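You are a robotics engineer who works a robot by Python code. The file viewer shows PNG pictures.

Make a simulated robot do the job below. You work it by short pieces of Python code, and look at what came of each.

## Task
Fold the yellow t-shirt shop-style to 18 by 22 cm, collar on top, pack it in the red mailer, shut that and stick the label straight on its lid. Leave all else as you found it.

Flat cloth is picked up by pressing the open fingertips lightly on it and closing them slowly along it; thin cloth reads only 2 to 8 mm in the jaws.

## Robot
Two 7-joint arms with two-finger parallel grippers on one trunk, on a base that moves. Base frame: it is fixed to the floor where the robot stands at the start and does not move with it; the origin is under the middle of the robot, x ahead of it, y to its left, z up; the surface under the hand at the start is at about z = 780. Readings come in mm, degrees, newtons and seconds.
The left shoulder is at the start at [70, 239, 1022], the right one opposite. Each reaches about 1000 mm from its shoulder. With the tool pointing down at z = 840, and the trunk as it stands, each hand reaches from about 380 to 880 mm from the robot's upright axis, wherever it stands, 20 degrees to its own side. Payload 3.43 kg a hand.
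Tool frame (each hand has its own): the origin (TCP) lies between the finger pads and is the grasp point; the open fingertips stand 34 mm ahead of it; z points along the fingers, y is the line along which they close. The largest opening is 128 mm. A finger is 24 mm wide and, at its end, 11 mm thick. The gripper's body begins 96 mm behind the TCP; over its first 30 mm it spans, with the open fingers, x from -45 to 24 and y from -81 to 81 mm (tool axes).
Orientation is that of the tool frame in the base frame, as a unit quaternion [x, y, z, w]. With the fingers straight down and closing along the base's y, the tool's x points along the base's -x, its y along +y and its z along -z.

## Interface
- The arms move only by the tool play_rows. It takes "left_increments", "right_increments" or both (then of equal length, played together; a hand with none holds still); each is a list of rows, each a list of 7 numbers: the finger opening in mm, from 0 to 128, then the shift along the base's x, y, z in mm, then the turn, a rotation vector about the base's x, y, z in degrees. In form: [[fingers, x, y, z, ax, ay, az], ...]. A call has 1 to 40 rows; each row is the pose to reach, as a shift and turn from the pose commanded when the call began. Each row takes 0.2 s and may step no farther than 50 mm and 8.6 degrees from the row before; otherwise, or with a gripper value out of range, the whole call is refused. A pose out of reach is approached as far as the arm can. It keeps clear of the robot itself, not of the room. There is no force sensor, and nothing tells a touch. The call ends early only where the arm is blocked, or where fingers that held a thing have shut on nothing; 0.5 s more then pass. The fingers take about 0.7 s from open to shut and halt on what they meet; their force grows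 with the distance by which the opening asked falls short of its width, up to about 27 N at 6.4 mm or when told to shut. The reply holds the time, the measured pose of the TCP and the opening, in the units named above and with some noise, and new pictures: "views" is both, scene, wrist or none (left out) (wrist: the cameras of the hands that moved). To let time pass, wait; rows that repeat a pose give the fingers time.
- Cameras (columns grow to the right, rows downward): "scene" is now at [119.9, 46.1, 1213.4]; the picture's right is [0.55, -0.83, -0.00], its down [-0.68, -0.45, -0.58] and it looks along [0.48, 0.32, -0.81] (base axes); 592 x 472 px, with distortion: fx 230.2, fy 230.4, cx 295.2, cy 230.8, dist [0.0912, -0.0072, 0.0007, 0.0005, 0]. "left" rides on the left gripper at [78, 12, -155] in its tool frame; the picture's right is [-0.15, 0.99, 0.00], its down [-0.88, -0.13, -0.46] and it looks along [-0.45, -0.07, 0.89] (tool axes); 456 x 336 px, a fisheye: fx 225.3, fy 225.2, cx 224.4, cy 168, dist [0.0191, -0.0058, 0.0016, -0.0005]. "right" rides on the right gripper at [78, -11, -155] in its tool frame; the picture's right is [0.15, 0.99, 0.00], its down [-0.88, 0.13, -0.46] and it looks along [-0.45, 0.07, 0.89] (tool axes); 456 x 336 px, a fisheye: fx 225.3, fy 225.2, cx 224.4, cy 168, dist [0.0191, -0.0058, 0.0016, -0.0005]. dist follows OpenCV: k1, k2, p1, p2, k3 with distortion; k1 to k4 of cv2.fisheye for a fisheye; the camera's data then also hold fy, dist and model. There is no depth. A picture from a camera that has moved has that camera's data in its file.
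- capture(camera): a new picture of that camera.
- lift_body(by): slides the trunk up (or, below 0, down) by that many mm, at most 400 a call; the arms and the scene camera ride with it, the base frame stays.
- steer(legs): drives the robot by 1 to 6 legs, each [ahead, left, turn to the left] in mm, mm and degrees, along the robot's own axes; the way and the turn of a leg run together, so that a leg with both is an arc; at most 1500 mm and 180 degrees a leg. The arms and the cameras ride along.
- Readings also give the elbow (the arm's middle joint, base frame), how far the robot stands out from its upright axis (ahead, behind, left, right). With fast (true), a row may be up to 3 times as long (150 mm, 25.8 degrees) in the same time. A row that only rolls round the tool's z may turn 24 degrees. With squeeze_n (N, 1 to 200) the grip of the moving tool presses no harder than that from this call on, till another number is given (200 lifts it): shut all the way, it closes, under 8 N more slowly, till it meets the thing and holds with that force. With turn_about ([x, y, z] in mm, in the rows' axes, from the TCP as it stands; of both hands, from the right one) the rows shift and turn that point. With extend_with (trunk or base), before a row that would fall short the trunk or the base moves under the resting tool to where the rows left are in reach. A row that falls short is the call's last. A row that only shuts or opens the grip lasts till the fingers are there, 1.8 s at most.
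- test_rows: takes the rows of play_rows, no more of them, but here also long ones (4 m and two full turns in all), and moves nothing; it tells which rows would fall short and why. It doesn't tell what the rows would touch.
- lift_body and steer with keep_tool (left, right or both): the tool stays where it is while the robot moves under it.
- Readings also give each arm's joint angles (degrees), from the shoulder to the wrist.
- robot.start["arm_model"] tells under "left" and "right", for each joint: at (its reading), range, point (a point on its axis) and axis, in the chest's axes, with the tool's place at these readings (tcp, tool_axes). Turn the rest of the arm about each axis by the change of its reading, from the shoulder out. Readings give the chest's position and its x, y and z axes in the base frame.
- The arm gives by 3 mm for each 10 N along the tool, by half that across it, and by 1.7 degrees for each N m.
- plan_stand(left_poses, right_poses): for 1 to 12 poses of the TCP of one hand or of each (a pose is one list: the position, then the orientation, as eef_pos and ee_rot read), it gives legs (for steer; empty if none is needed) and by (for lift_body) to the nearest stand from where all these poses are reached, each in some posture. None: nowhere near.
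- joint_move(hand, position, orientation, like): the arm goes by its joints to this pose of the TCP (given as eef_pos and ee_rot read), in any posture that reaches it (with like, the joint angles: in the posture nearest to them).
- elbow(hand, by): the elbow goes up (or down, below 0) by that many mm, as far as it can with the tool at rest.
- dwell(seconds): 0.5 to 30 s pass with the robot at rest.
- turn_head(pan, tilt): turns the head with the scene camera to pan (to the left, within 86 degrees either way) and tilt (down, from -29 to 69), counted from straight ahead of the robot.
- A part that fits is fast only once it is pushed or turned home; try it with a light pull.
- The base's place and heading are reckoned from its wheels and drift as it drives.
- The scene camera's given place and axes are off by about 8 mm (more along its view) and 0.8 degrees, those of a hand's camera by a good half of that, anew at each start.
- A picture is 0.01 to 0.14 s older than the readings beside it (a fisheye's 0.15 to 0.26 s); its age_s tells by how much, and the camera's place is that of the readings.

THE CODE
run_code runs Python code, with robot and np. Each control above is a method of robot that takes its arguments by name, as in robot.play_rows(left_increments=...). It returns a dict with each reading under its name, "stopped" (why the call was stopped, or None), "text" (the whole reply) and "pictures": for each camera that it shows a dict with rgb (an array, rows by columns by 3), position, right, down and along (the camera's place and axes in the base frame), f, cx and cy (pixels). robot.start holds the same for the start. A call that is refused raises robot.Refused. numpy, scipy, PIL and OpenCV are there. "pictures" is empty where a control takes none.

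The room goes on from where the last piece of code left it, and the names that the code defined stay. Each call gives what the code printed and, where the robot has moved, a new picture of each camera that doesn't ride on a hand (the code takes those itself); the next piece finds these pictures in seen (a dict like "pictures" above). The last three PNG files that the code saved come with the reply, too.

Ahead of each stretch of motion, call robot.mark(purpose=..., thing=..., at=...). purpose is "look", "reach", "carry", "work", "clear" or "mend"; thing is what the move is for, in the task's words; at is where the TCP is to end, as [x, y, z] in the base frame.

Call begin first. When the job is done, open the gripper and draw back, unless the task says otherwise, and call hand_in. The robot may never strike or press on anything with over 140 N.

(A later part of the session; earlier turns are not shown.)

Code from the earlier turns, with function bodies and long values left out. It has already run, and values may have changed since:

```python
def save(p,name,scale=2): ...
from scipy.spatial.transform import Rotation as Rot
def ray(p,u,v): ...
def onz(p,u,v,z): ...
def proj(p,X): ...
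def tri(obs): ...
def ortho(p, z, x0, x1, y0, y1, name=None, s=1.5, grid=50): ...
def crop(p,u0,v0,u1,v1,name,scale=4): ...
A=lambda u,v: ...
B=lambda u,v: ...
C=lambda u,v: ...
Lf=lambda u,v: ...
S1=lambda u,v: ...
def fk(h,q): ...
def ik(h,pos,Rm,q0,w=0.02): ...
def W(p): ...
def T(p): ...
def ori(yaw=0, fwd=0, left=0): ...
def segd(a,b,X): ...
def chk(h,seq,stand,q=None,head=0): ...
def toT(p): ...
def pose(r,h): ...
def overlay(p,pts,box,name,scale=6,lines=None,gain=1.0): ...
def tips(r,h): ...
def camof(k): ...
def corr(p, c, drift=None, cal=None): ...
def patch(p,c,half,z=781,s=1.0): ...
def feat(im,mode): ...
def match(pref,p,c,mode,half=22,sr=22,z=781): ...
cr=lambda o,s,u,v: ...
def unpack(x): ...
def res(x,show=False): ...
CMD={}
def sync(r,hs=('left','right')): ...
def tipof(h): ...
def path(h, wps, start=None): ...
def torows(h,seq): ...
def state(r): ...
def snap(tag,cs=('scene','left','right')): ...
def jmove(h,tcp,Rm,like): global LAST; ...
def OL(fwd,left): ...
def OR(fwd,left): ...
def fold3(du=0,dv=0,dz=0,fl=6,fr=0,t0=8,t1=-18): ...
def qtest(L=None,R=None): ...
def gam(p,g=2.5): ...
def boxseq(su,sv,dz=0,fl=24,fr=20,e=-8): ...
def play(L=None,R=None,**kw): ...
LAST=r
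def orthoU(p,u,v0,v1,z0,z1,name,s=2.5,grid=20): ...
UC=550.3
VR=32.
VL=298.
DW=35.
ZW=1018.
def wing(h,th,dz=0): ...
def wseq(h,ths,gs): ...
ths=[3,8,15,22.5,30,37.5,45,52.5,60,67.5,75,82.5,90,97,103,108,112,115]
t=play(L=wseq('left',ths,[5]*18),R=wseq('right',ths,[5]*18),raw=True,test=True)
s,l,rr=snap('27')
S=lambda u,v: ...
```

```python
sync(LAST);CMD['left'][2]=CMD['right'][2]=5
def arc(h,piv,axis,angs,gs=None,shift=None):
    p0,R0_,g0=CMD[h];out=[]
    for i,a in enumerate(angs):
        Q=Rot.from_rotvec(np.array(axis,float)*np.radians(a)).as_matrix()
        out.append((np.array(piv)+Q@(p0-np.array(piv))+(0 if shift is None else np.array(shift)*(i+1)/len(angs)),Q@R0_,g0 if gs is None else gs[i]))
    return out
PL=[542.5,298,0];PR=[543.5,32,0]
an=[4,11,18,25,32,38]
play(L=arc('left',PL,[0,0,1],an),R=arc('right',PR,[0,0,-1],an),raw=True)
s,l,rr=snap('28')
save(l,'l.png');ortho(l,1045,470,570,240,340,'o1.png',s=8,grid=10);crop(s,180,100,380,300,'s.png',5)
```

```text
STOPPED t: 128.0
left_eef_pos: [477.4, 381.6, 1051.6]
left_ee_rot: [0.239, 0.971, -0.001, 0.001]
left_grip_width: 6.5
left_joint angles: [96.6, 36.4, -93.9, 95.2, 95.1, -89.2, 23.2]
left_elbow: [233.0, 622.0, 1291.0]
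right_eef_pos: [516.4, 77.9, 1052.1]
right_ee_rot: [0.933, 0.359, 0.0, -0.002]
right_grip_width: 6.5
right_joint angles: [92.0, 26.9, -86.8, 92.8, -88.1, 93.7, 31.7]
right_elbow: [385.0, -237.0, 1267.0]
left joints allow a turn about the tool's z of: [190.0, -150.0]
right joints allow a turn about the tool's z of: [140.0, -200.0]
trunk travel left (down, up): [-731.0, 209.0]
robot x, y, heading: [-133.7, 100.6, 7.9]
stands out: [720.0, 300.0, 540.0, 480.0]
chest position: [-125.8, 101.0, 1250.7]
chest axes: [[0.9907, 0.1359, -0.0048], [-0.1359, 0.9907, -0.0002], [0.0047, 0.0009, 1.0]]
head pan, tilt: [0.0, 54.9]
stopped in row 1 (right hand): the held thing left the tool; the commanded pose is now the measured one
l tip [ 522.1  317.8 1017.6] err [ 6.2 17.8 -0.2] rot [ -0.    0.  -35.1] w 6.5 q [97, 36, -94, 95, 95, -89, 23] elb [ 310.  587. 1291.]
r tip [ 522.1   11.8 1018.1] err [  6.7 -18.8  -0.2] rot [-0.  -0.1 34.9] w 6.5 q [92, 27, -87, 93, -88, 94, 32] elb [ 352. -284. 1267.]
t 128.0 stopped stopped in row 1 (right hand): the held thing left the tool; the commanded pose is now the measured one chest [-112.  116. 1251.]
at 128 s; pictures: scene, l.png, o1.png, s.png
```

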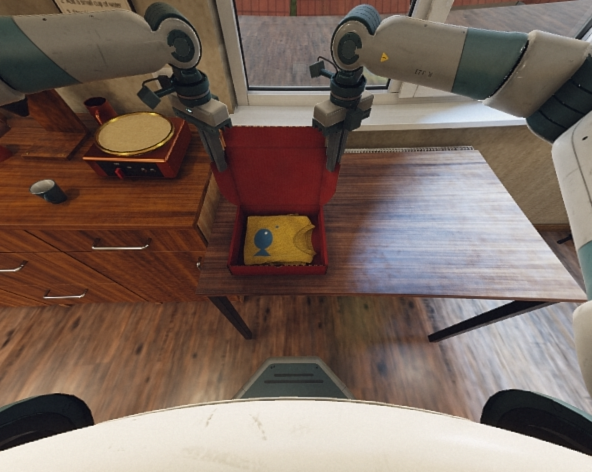

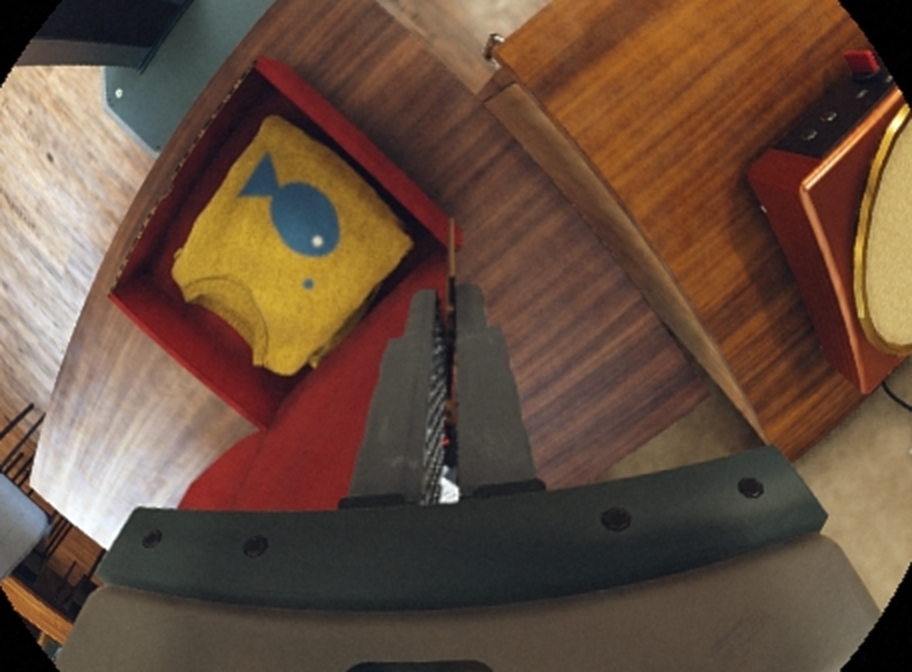

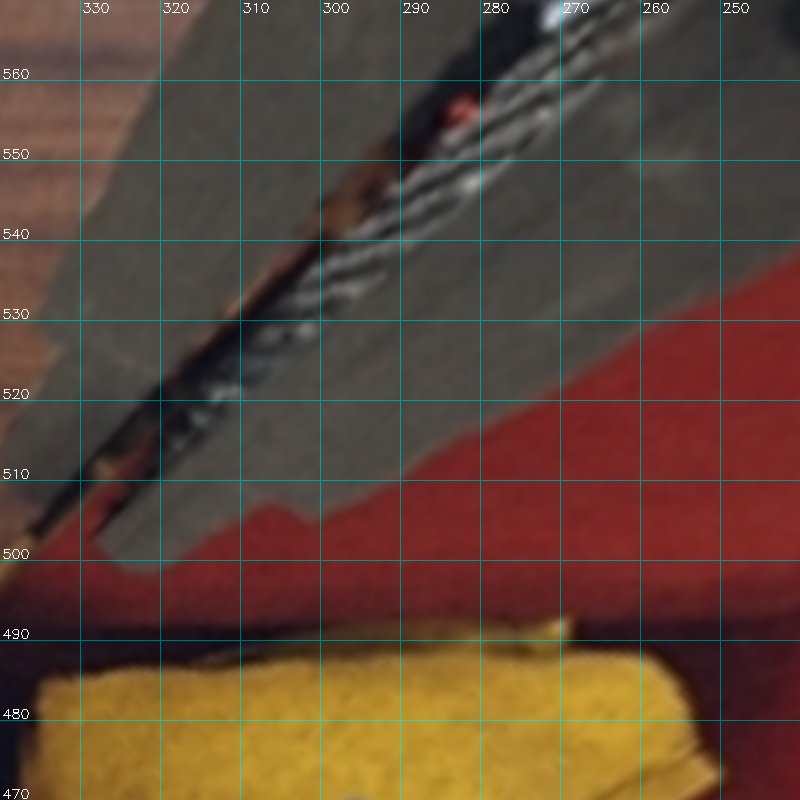

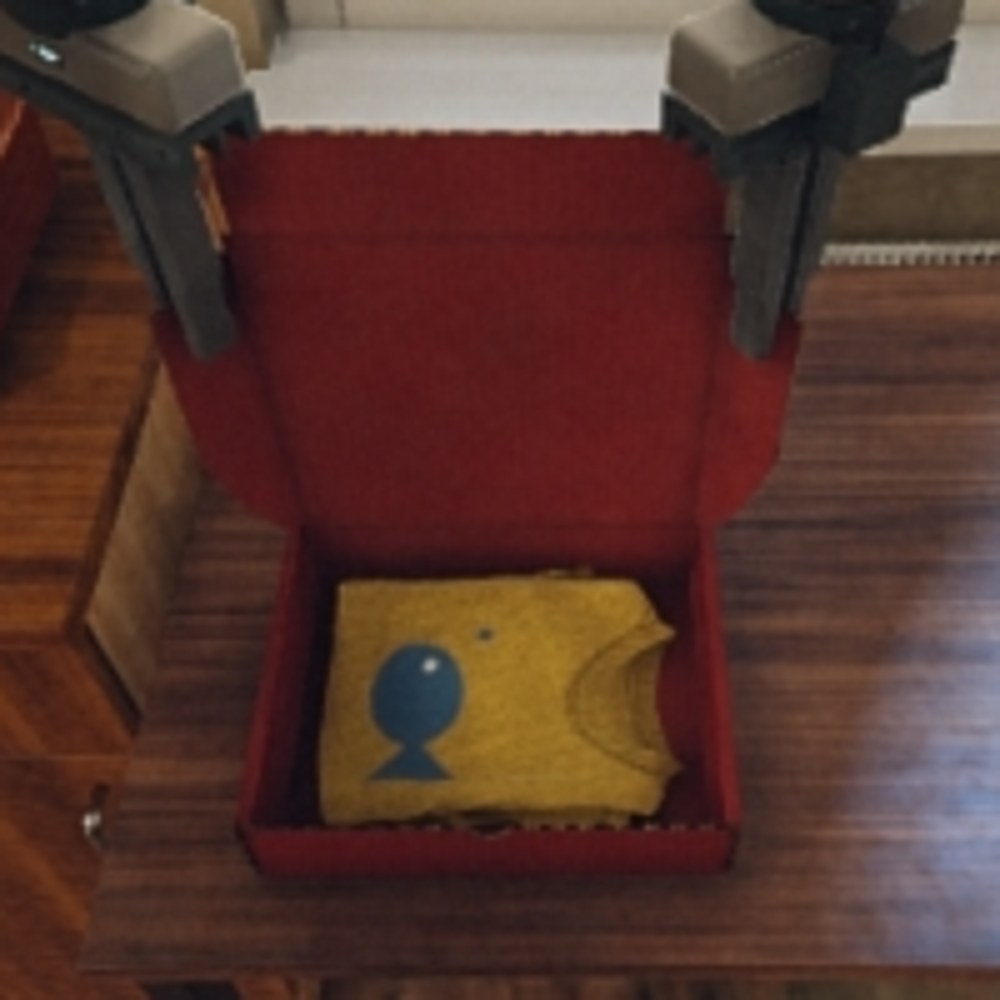

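```python
CMD['left'][2]=CMD['right'][2]=6.5
an=[4,11,18,25,32,38]
play(L=arc('left',PL,[0,0,1],an),R=arc('right',PR,[0,0,-1],an),raw=True)
s,l,rr=snap('29')
save(l,'l.png');ortho(l,1045,470,570,240,340,'o1.png',s=8,grid=10);crop(s,180,100,380,300,'s.png',5)
```

```text
l tip [ 514.6  301.  1017.4] err [ 0.4 -0.  -0.2] rot [0.1 0.1 0.1] w 6.8 q [97, 35, -95, 96, 96, -88, 64] elb [ 315.  578. 1296.]
r tip [ 514.4   29.  1017.9] err [ 0.2 -0.3 -0.2] rot [-0.2  0.1  0. ] w 7.8 q [92, 25, -87, 94, -88, 94, 72] elb [ 356. -273. 1267.]
t 131.0 stopped None chest [-112.  116. 1250.]
at 131 s; pictures: scene, l.png, o1.png, s.png
```

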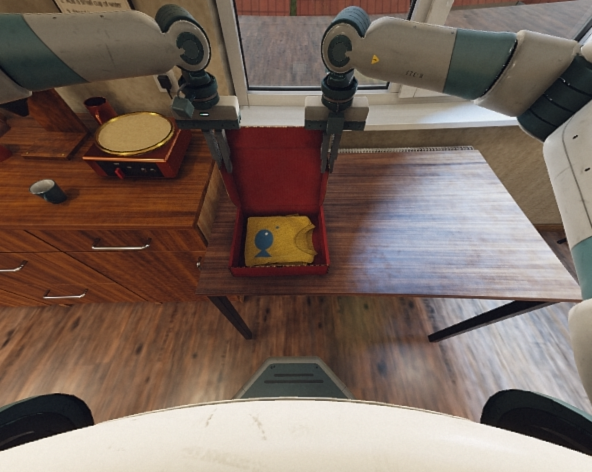

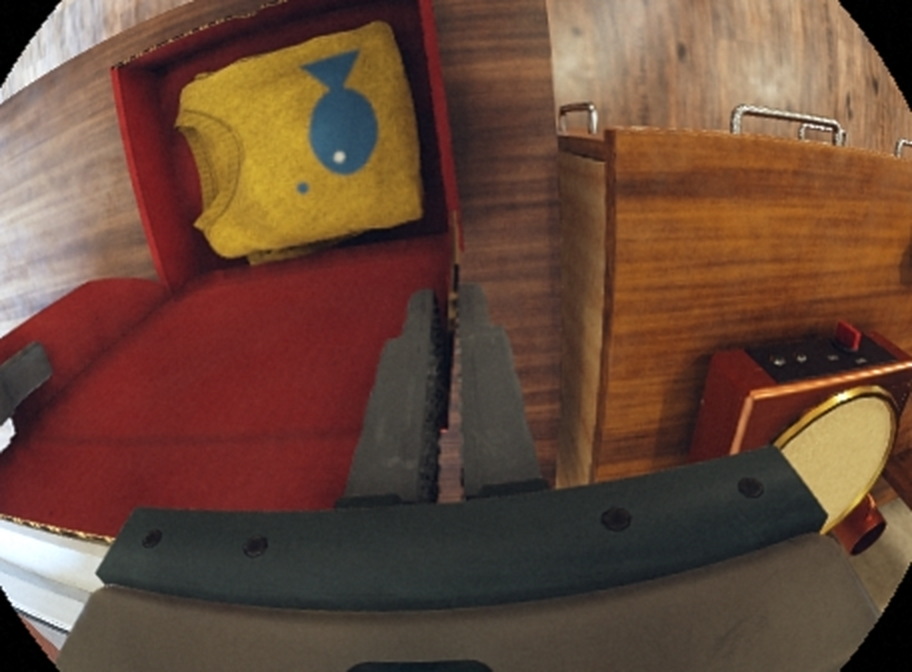

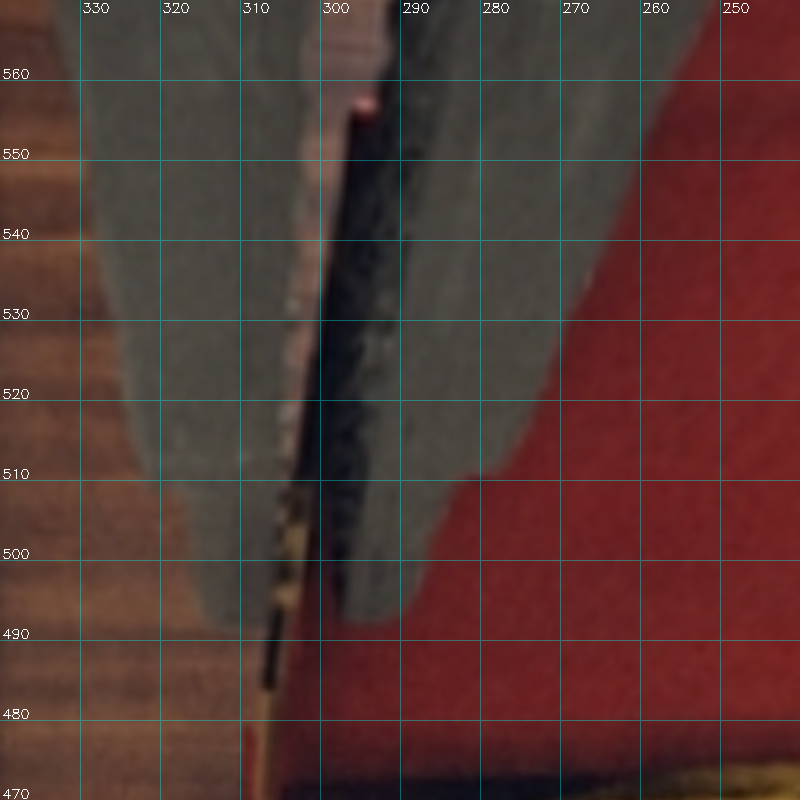

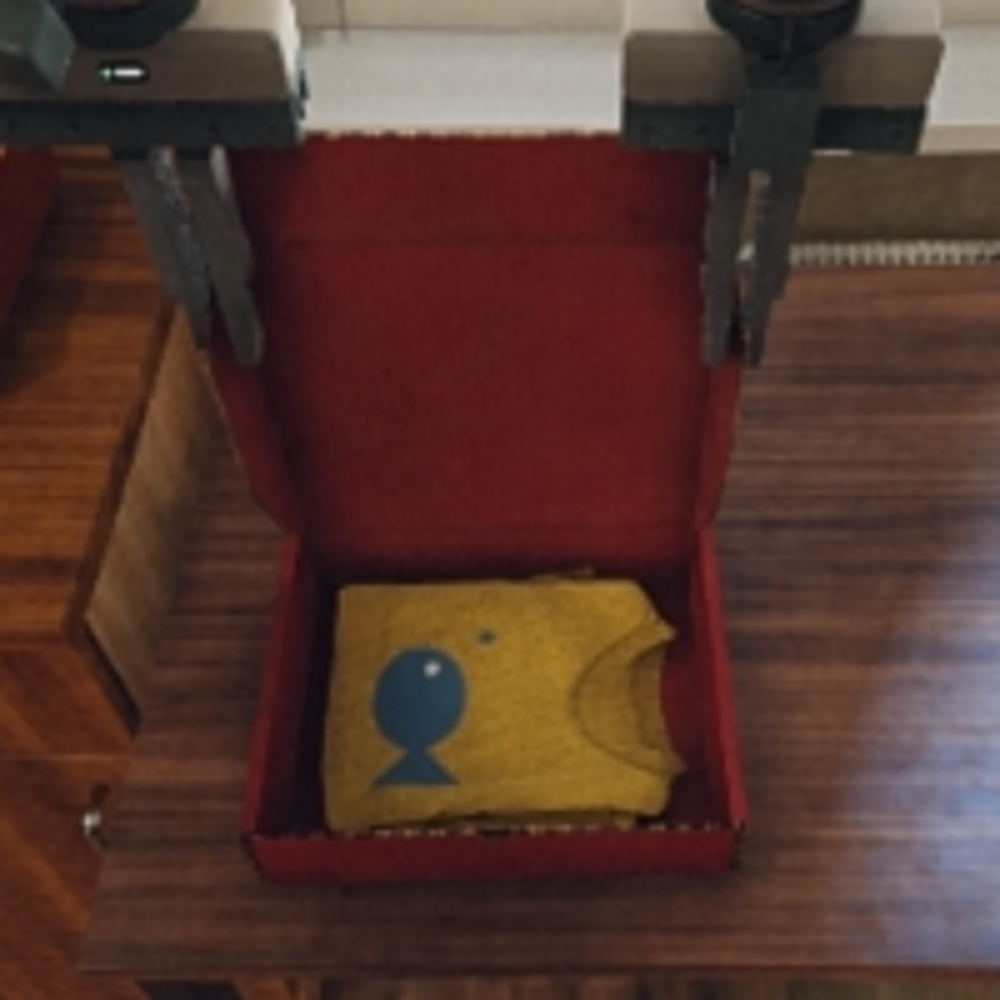

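```python
UC2=540.
def wpose(h,tw,th,g,d=37.5,dz=0):
    # wing at angle tw, hand at angle th; outer finger's far edge on the wing at distance d from the crease
    sg=1 if h=='left' else -1; vc=298 if h=='left' else 32
    dirf=lambda a:np.array([-np.sin(np.radians(a)),sg*np.cos(np.radians(a)),0]); nout=lambda a:np.array([np.cos(np.radians(a)),sg*np.sin(np.radians(a)),0])
    e=np.array([UC2,vc,1017.8+dz])+d*dirf(tw)+1.3*nout(tw)
    c=e-12*dirf(th)-g/2*nout(th); R=ori(-90+sg*th)
    return (c-34*R[:,2],R,g)
print(wpose('left',83,93.5,6.8)[0],CMD['left'][0])
seq=[(88,97),(95,102),(102,106),(108,110),(113,113),(115,114.5)]
f=lambda h:[(*wpose(h,a,b,6.8)[:2],6.5) for a,b in seq]
play(L=f('left'),R=f('right'),raw=True)
s,l,rr=snap('30')
ortho(l,1045,470,570,240,340,'o1.png',s=6,grid=10)
def cpose(h,th,g,D=26):
    sg=1 if h=='left' else -1; vc=298 if h=='left' else 32
    R=ori(-90+sg*th);c=np.array([UC2-D*np.sin(np.radians(th)),vc+sg*D*np.cos(np.radians(th)),1017.8]);return (c-34*R[:,2],R,g)
seq=[(108,7),(101,10),(94,15),(88,20)]
f=lambda h:[cpose(h,a,g) for a,g in seq]
play(L=f('left'),R=f('right'),raw=True)
s,l,rr=snap('31')
ortho(l,1045,470,570,240,340,'o2.png',s=6,grid=10);crop(s,180,100,380,300,'s.png',5)
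```

```text
[ 515.12313208  301.19933453 1051.8       ] [ 514.1415828   301.02926091 1051.6       ]
STOPPED t: 132.4
left_eef_pos: [472.5, 363.2, 1051.3]
left_ee_rot: [-0.106, 0.994, 0.001, 0.001]
left_grip_width: 7.1
left_joint angles: [97.4, 34.8, -95.0, 96.4, 95.6, -88.6, 65.7]
left_elbow: [240.0, 612.0, 1296.0]
right_eef_pos: [506.5, 95.2, 1051.9]
right_ee_rot: [1.0, 0.021, 0.0, 0.0]
right_grip_width: 7.4
right_joint angles: [92.2, 25.2, -87.0, 93.5, -88.1, 93.7, 73.8]
right_elbow: [389.0, -224.0, 1268.0]
left joints allow a turn about the tool's z of: [230.0, -110.0]
right joints allow a turn about the tool's z of: [100.0, -240.0]
trunk travel left (down, up): [-731.0, 209.0]
robot x, y, heading: [-133.7, 100.6, 7.9]
stands out: [730.0, 300.0, 530.0, 460.0]
chest position: [-125.6, 101.2, 1250.3]
chest axes: [[0.9907, 0.1359, -0.005], [-0.1359, 0.9907, -0.0003], [0.0049, 0.001, 1.0]]
head pan, tilt: [0.0, 54.9]
stopped in row 1 (left hand): the held thing left the tool; the commanded pose is now the measured one
l tip [ 514.9  300.3 1017.3] err [-2.9 15.1 -0.5] rot [  0.1  -0.1 -19.6] w 7.1 q [97, 35, -95, 96, 96, -89, 66] elb [ 316.  577. 1296.]
r tip [ 514.5   30.1 1017.9] err [ -3.3 -14.7   0.1] rot [ 0.   0.  19.6] w 7.4 q [92, 25, -87, 94, -88, 94, 74] elb [ 357. -272. 1268.]
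t 132.4 stopped stopped in row 1 (left hand): the held thing left the tool; the commanded pose is now the measured one chest [-112.  116. 1250.]
Traceback (most recent call last):
  File "code53", line 21, in <module>
    play(L=f('left'),R=f('right'),raw=True)
    ~~~~^^^^^^^^^^^^^^^^^^^^^^^^^^^^^^^^^^^
  File "code35", line 5, in play
    r=_play(L=L,R=R,**kw)
  File "code13", line 39, in play
    r=robot.play_rows(**a,views='none',**kw)
Refused: row 1 steps farther than a row can; nothing moved
at 133 s; pictures: scene, o1.png
```

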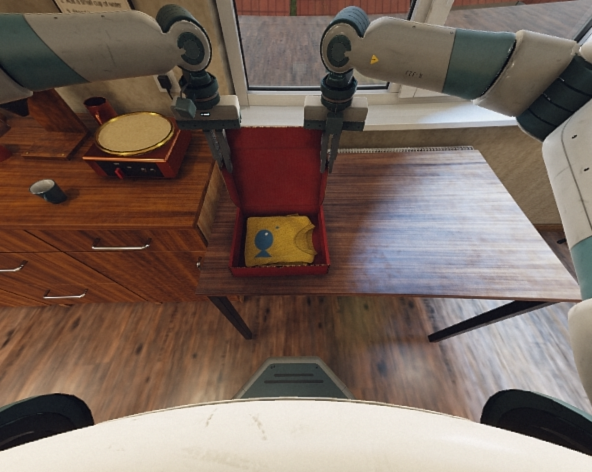

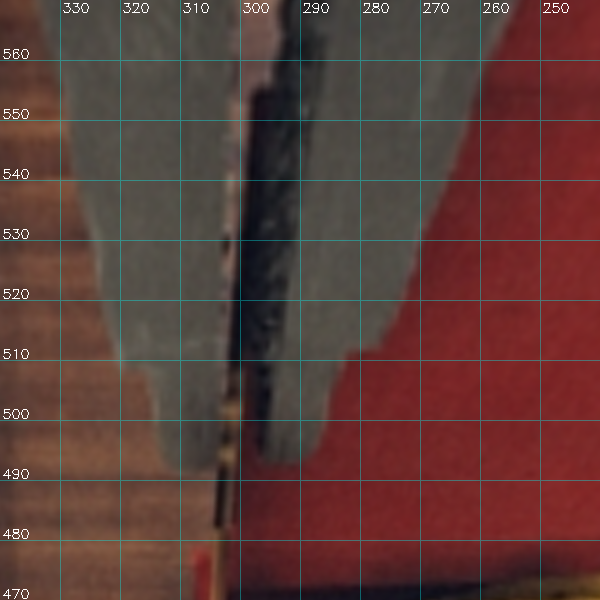

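```python
seq=[(93,100),(101,105),(108,110),(113,113),(115,114.5)]
f=lambda h:[(*wpose(h,a,b,7.2)[:2],7.0) for a,b in seq]
r=play(L=f('left'),R=f('right'),raw=True)
s,l,rr=snap('30')
ortho(l,1045,470,570,240,340,'o1.png',s=6,grid=10)
if not r['stopped']:
    seq=[(108,7),(101,11),(94,16),(88,20)]
    f=lambda h:[cpose(h,a,g) for a,g in seq]
    play(L=f('left'),R=f('right'),raw=True)
    s,l,rr=snap('31')
    ortho(l,1045,470,570,240,340,'o2.png',s=6,grid=10)
crop(s,180,100,380,300,'s.png',5)
```

```text
l tip [ 517.2  287.2 1017.5] err [-0.6  2.2 -0.3] rot [0.3 0.4 0.1] w 6.5 q [97, 33, -95, 95, 96, -89, 86] elb [ 322.  565. 1296.]
r tip [ 518.3   43.2 1017.9] err [ 0.4 -1.7  0.1] rot [-0.4  0.1 -0. ] w 6.5 q [92, 23, -87, 92, -88, 94, 94] elb [ 362. -258. 1269.]
t 134.2 stopped None chest [-112.  117. 1250.]
l tip [ 514.2  299.  1018.1] err [0.2 0.  0.3] rot [ 0.1  0.1 -0.1] w 19.8 q [97, 35, -94, 96, 96, -89, 59] elb [ 316.  577. 1294.]
r tip [ 514.2   30.6 1017.9] err [ 0.2 -0.5  0.1] rot [-0.2  0.1 -0. ] w 20.5 q [92, 25, -87, 93, -88, 94, 67] elb [ 358. -271. 1266.]
t 135.5 stopped None chest [-112.  116. 1250.]
at 135 s; pictures: scene, o1.png, o2.png, s.png
```

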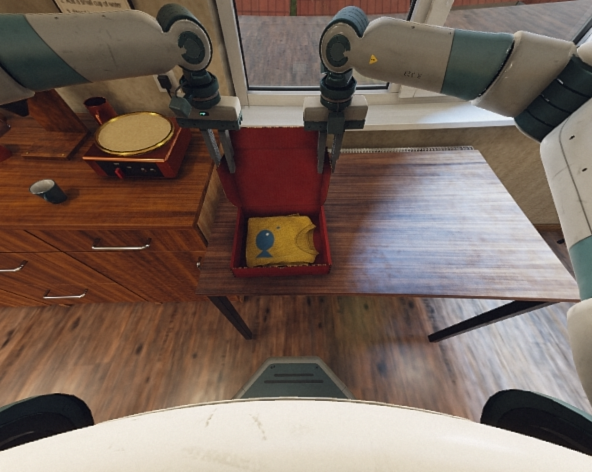

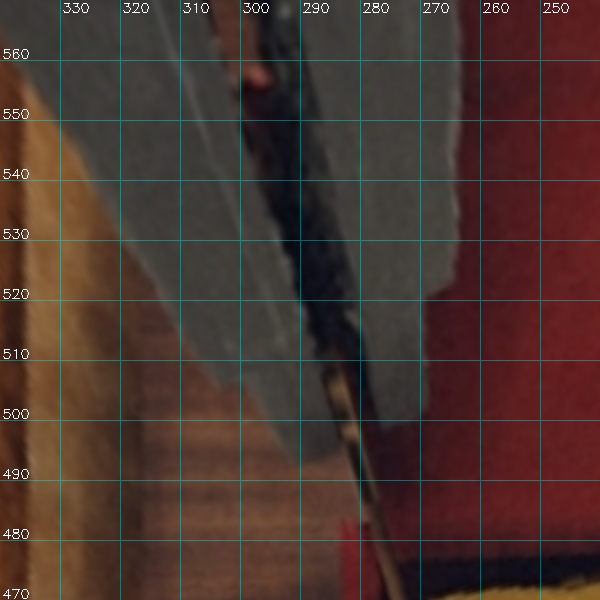

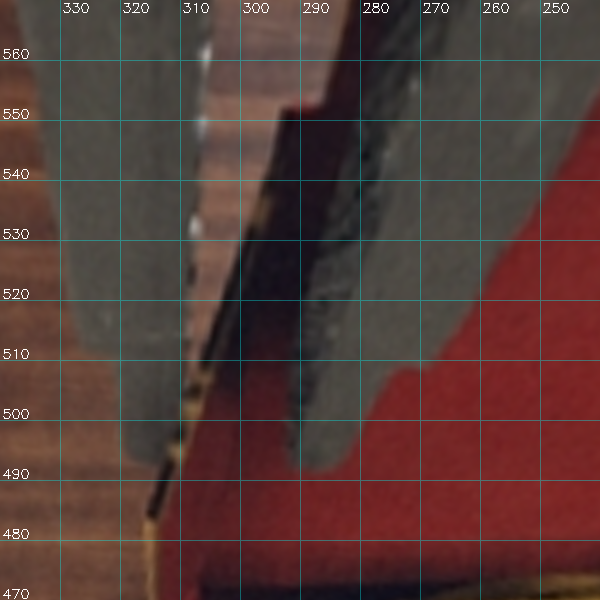

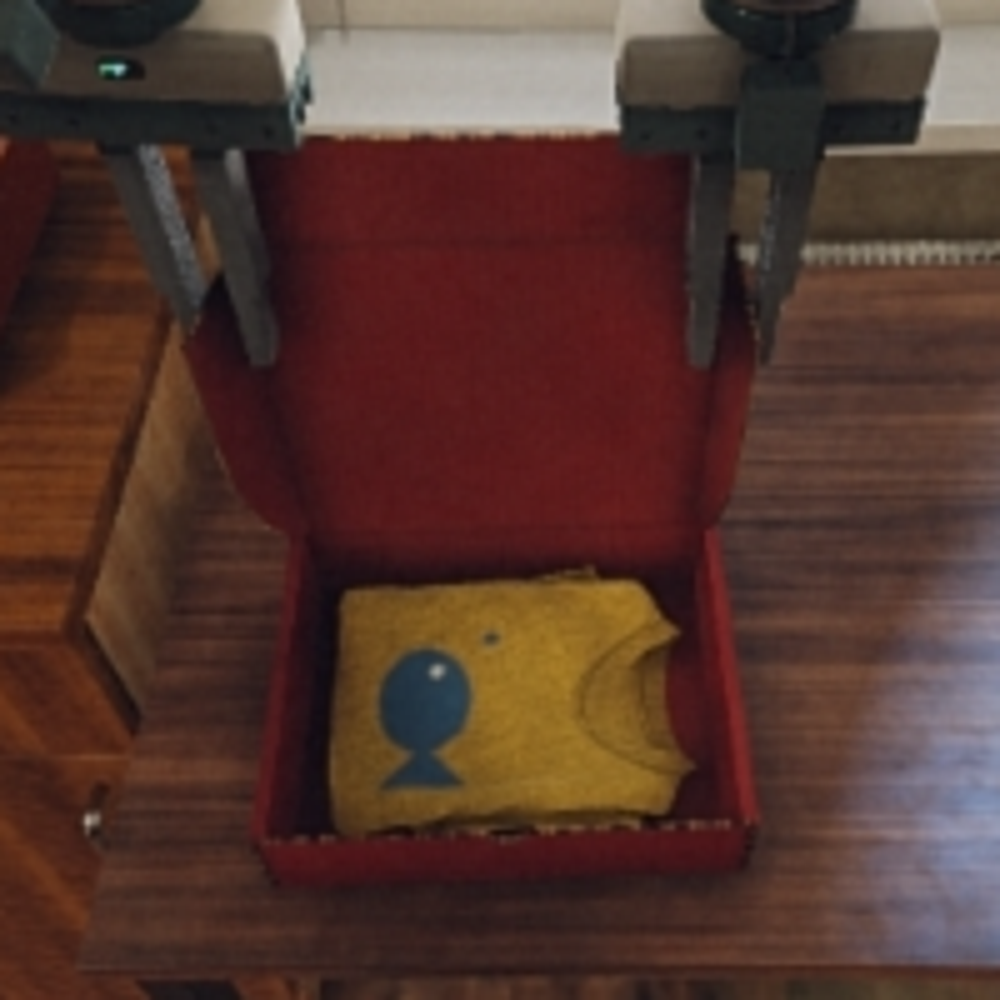

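```python
state(LAST)
s,l,rr=snap('32')
ortho(gam(l,.7),841,280,590,-70,350,'o1.png',s=2.6,grid=20)
ortho(gam(s,.7),841,280,590,-70,350,'o2.png',s=2.6,grid=20)
save(rr,'r.png')
```

```text
l tip [ 514.2  299.  1018.1] err [0.2 0.  0.3] rot [ 0.1  0.1 -0.1] w 19.8 q [97, 35, -94, 96, 96, -89, 59] elb [ 316.  577. 1294.]
r tip [ 514.2   30.6 1017.9] err [ 0.2 -0.5  0.1] rot [-0.2  0.1 -0. ] w 20.5 q [92, 25, -87, 93, -88, 94, 67] elb [ 358. -271. 1266.]
t 135.5 stopped None chest [-112.  116. 1250.]
at 135 s; pictures: o1.png, o2.png, r.png
```

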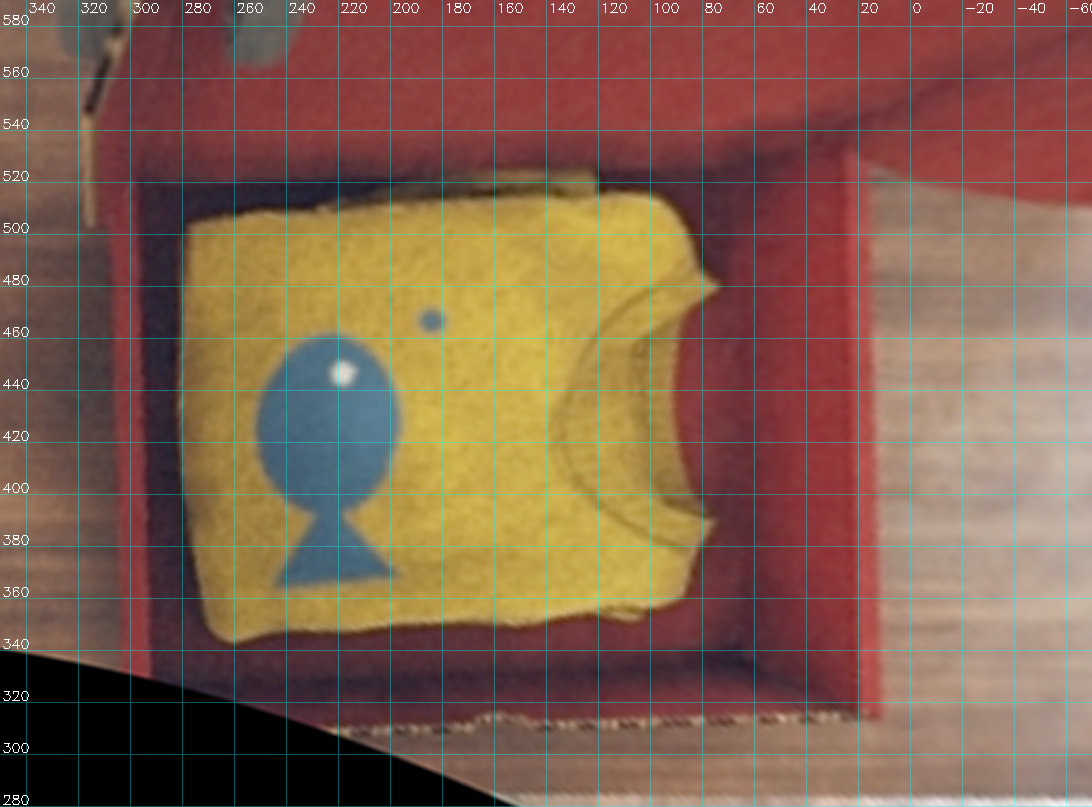

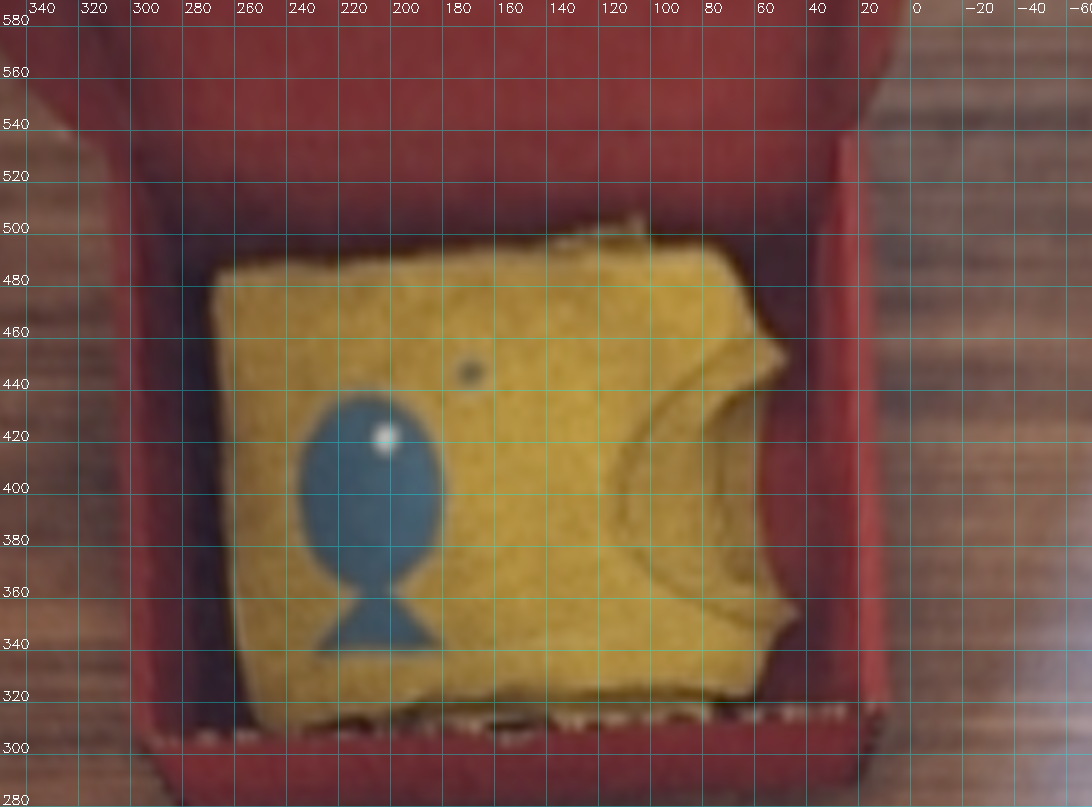

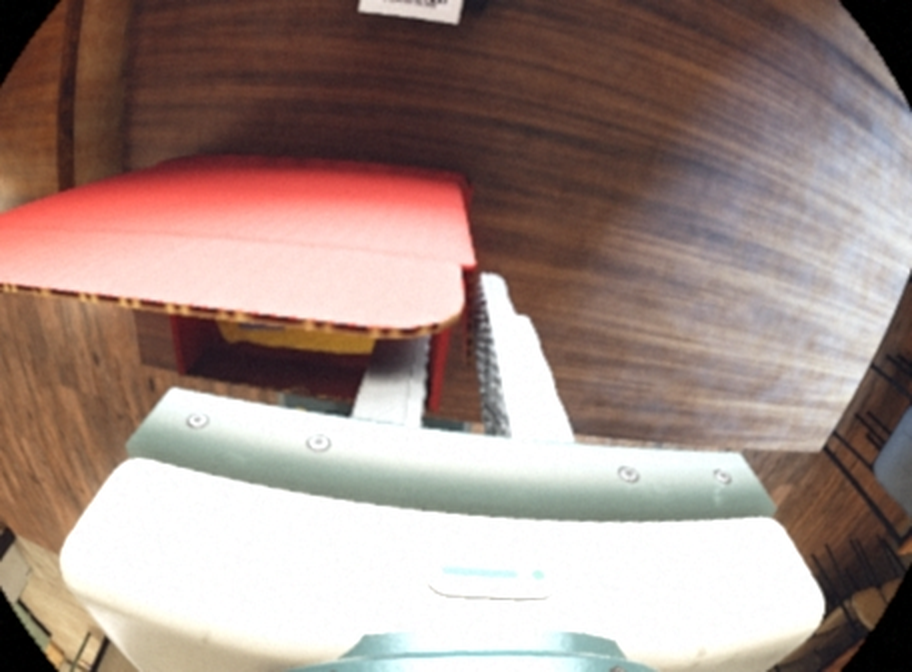

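```python
BX=dict(u=536.,v=165.,yaw=2.,al=90.,wl=71.,wr=71.,fl=0.)
ZH=842.
def bframe(b): return Rot.from_euler('z',b['yaw'],degrees=True).as_matrix(),np.array([b['u'],b['v'],0.])
def bp(b,x,y,z):
    R,o=bframe(b);return o+R@np.array([x,y,z],float)
def lidp(b,r,y,d=0,al=None):
    a=np.radians(b['al'] if al is None else al)
    return bp(b,-r*np.cos(a)-d*np.sin(a),y,ZH+r*np.sin(a)-d*np.cos(a))
def wingp(b,sg,r,d,al=None,th=None):
    t=np.radians((b['wl'] if sg>0 else b['wr']) if th is None else th)
    return lidp(b,r,sg*(133+d*np.cos(t)),d*np.sin(t),al)
def flapp(b,l_,y,off=0,al=None,ph=None):
    t=np.radians(b['fl'] if ph is None else ph)
    return lidp(b,225+l_*np.cos(t)+off*np.sin(t),y,l_*np.sin(t)-off*np.cos(t),al)
def blines(b):
    L=[[bp(b,0,145,841),bp(b,-226,145,841),bp(b,-226,-145,841),bp(b,0,-145,841)],
       [bp(b,0,136,841),bp(b,-226,136,841)],[bp(b,0,-136,841),bp(b,-226,-136,841)],
       [bp(b,-227,145,841),bp(b,-227,145,780),bp(b,-227,-145,780),bp(b,-227,-145,841)],
       [lidp(b,0,133),lidp(b,225,133),lidp(b,225,-133),lidp(b,0,-133),lidp(b,0,133)],
       [flapp(b,l_,y) for l_,y in((0,127.5),(40,127.5),(52,122),(56,110),(56,-110),(52,-122),(40,-127.5),(0,-127.5))]]
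    for sg in(1,-1): L.append([wingp(b,sg,r,d) for r,d in((2,6),(18,20),(38,32),(58,41),(78,48),(98,53),(199,53),(218,0))])
    return L
def bshow(p,name,box=None,scale=3,g=.7,b=None):
    box=box or (0,0,p['rgb'].shape[1],p['rgb'].shape[0])
    overlay(gam(p,g),None,box,name,scale,blines(b or BX))
MP={'FL':lambda b:bp(b,-226,145,841),'FR':lambda b:bp(b,-226,-145,841),'HL':lambda b:bp(b,0,145,841),'HR':lambda b:bp(b,0,-145,841),
    'CL':lambda b:lidp(b,225,133),'CR':lambda b:lidp(b,225,-133),'WL':lambda b:wingp(b,1,199,53),'WR':lambda b:wingp(b,-1,199,53),
    'ML':lambda b:wingp(b,1,98,53),'MR':lambda b:wingp(b,-1,98,53)}
bshow(s,'s.png',(190,110,370,290),6);bshow(l,'l.png');bshow(rr,'r.png',g=1)
```

```text
at 135 s; pictures: s.png, l.png, r.png
```

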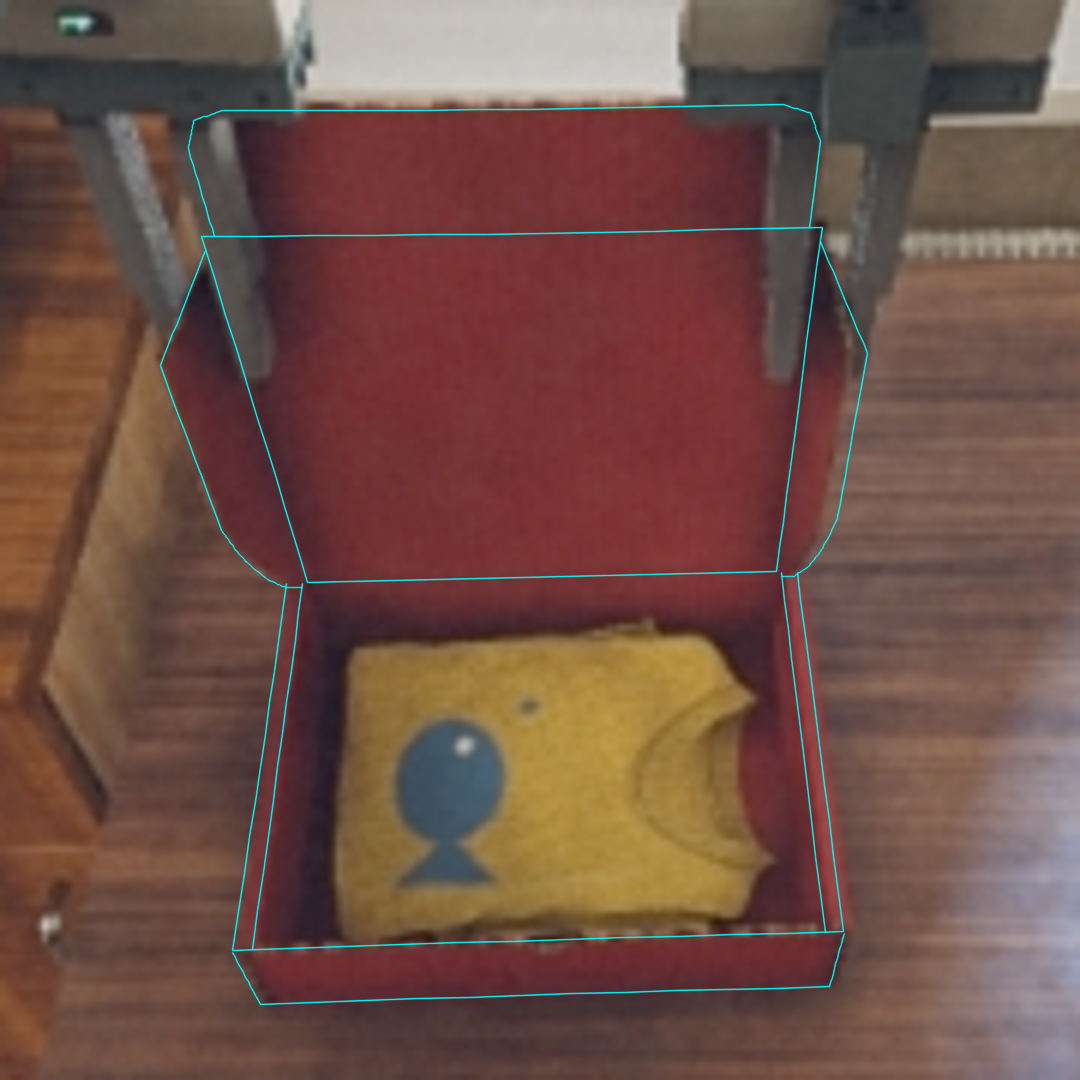

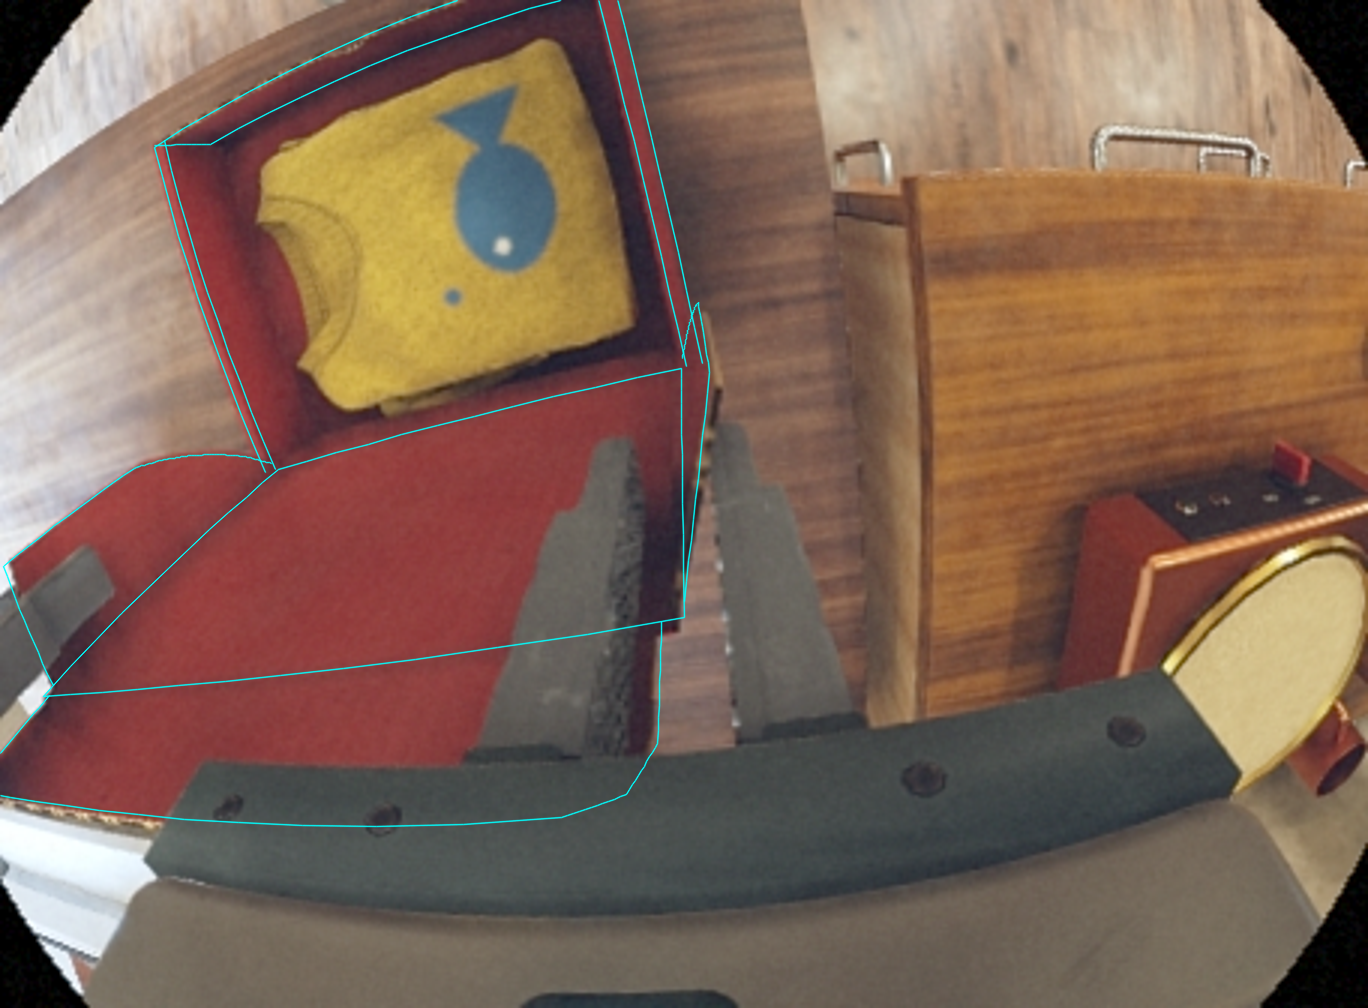

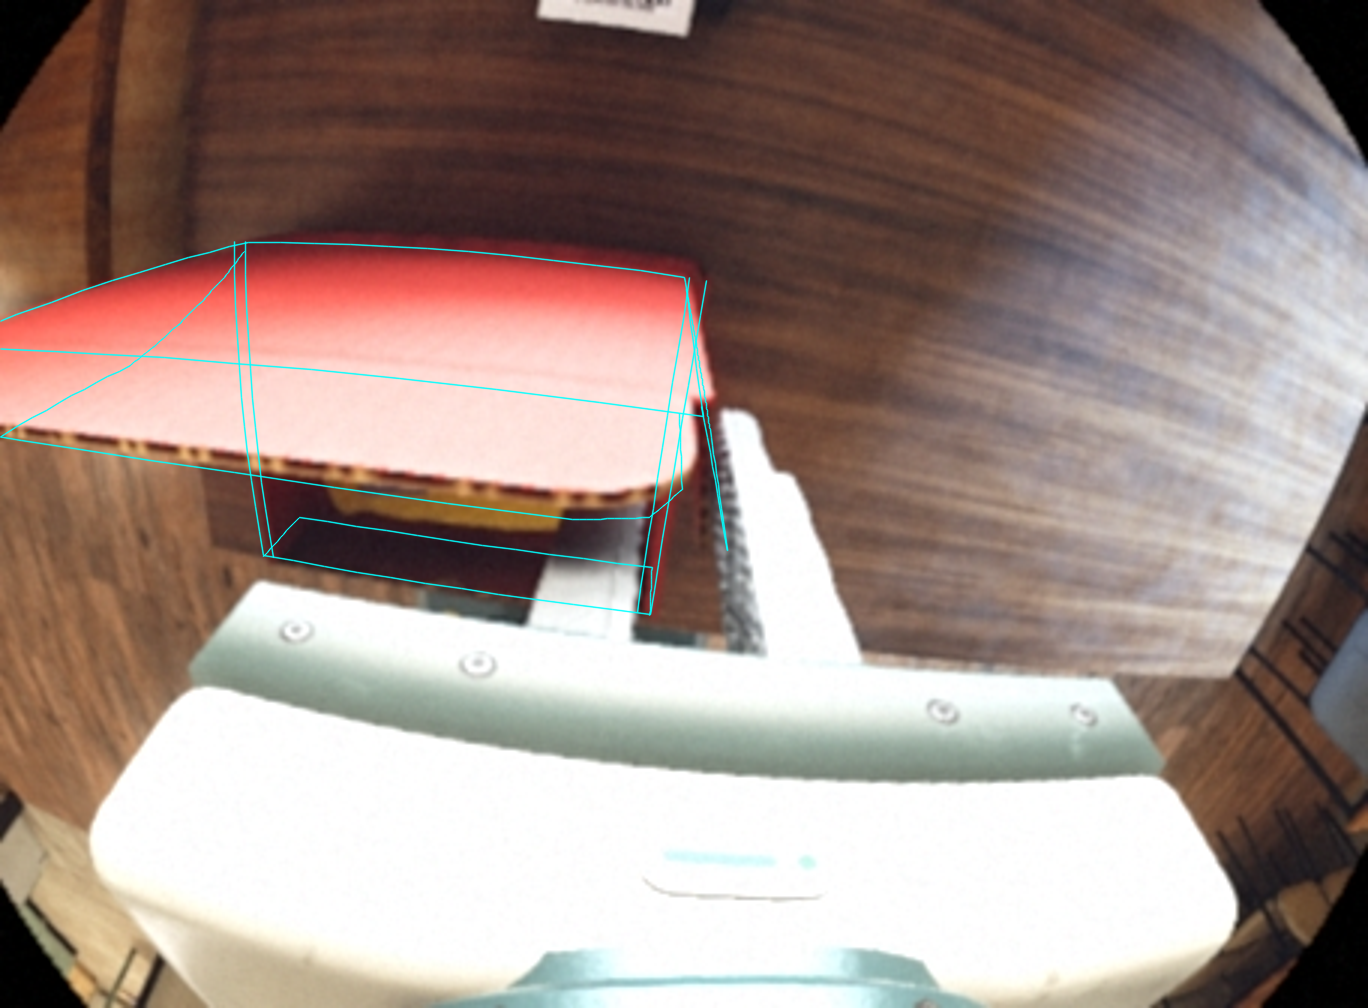

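```python
BX.update(al=91.)
def lgrip(th,D,g,z=1017.8):
    c=wingp(BX,1,176,D,th=th);c[2]=z;R=ori(-90+th+BX['yaw']);return c,R,g
print(lgrip(88,26,20)[0],tipof('left'))
robot.mark(purpose="reach",thing="red mailer, the lid's front flap (left hand steadies the lid by its wing)",at=W([562,120,1170]).round().tolist())
Lw=[(3,*lgrip(68,30,24)),(4,*lgrip(45,36,24)),(3,None,None,24)]
Rw=[(2,[512,16,1018],None,60),(4,[514,14,1100],None,60),(4,[535,40,1142],None,30)]
t=play(L=Lw,R=Rw,test=True)
if 'every row' in t['text']: play(L=Lw,R=Rw)
s,l,rr=snap('33')
bshow(s,'s.png',(190,110,370,290),6);ortho(l,1045,470,570,270,370,'o1.png',s=6,grid=10);bshow(rr,'r.png',g=1)
```

```text
[ 508.43207442  298.02631622 1017.8       ] [ 514.0158385   298.90738691 1017.8       ]
left max step 4.8 mm 6.0 deg 10 rows
right max step 27.3 mm 0.0 deg 10 rows
every row is in reach
l tip [ 508.2  322.8 1017.8] err [0.1 0.2 0. ] rot [0.  0.1 0.1] w 22.9 q [97, 38, -94, 98, 95, -90, 17] elb [ 304.  595. 1290.]
r tip [ 534.7   40.1 1141.9] err [-0.3  0.1 -0.1] rot [-0.1  0.  -0. ] w 30.4 q [104, 21, -87, 83, -78, 100, 62] elb [ 354. -244. 1352.]
t 138.5 stopped None chest [-112.  117. 1250.]
at 139 s; pictures: scene, s.png, o1.png, r.png
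```

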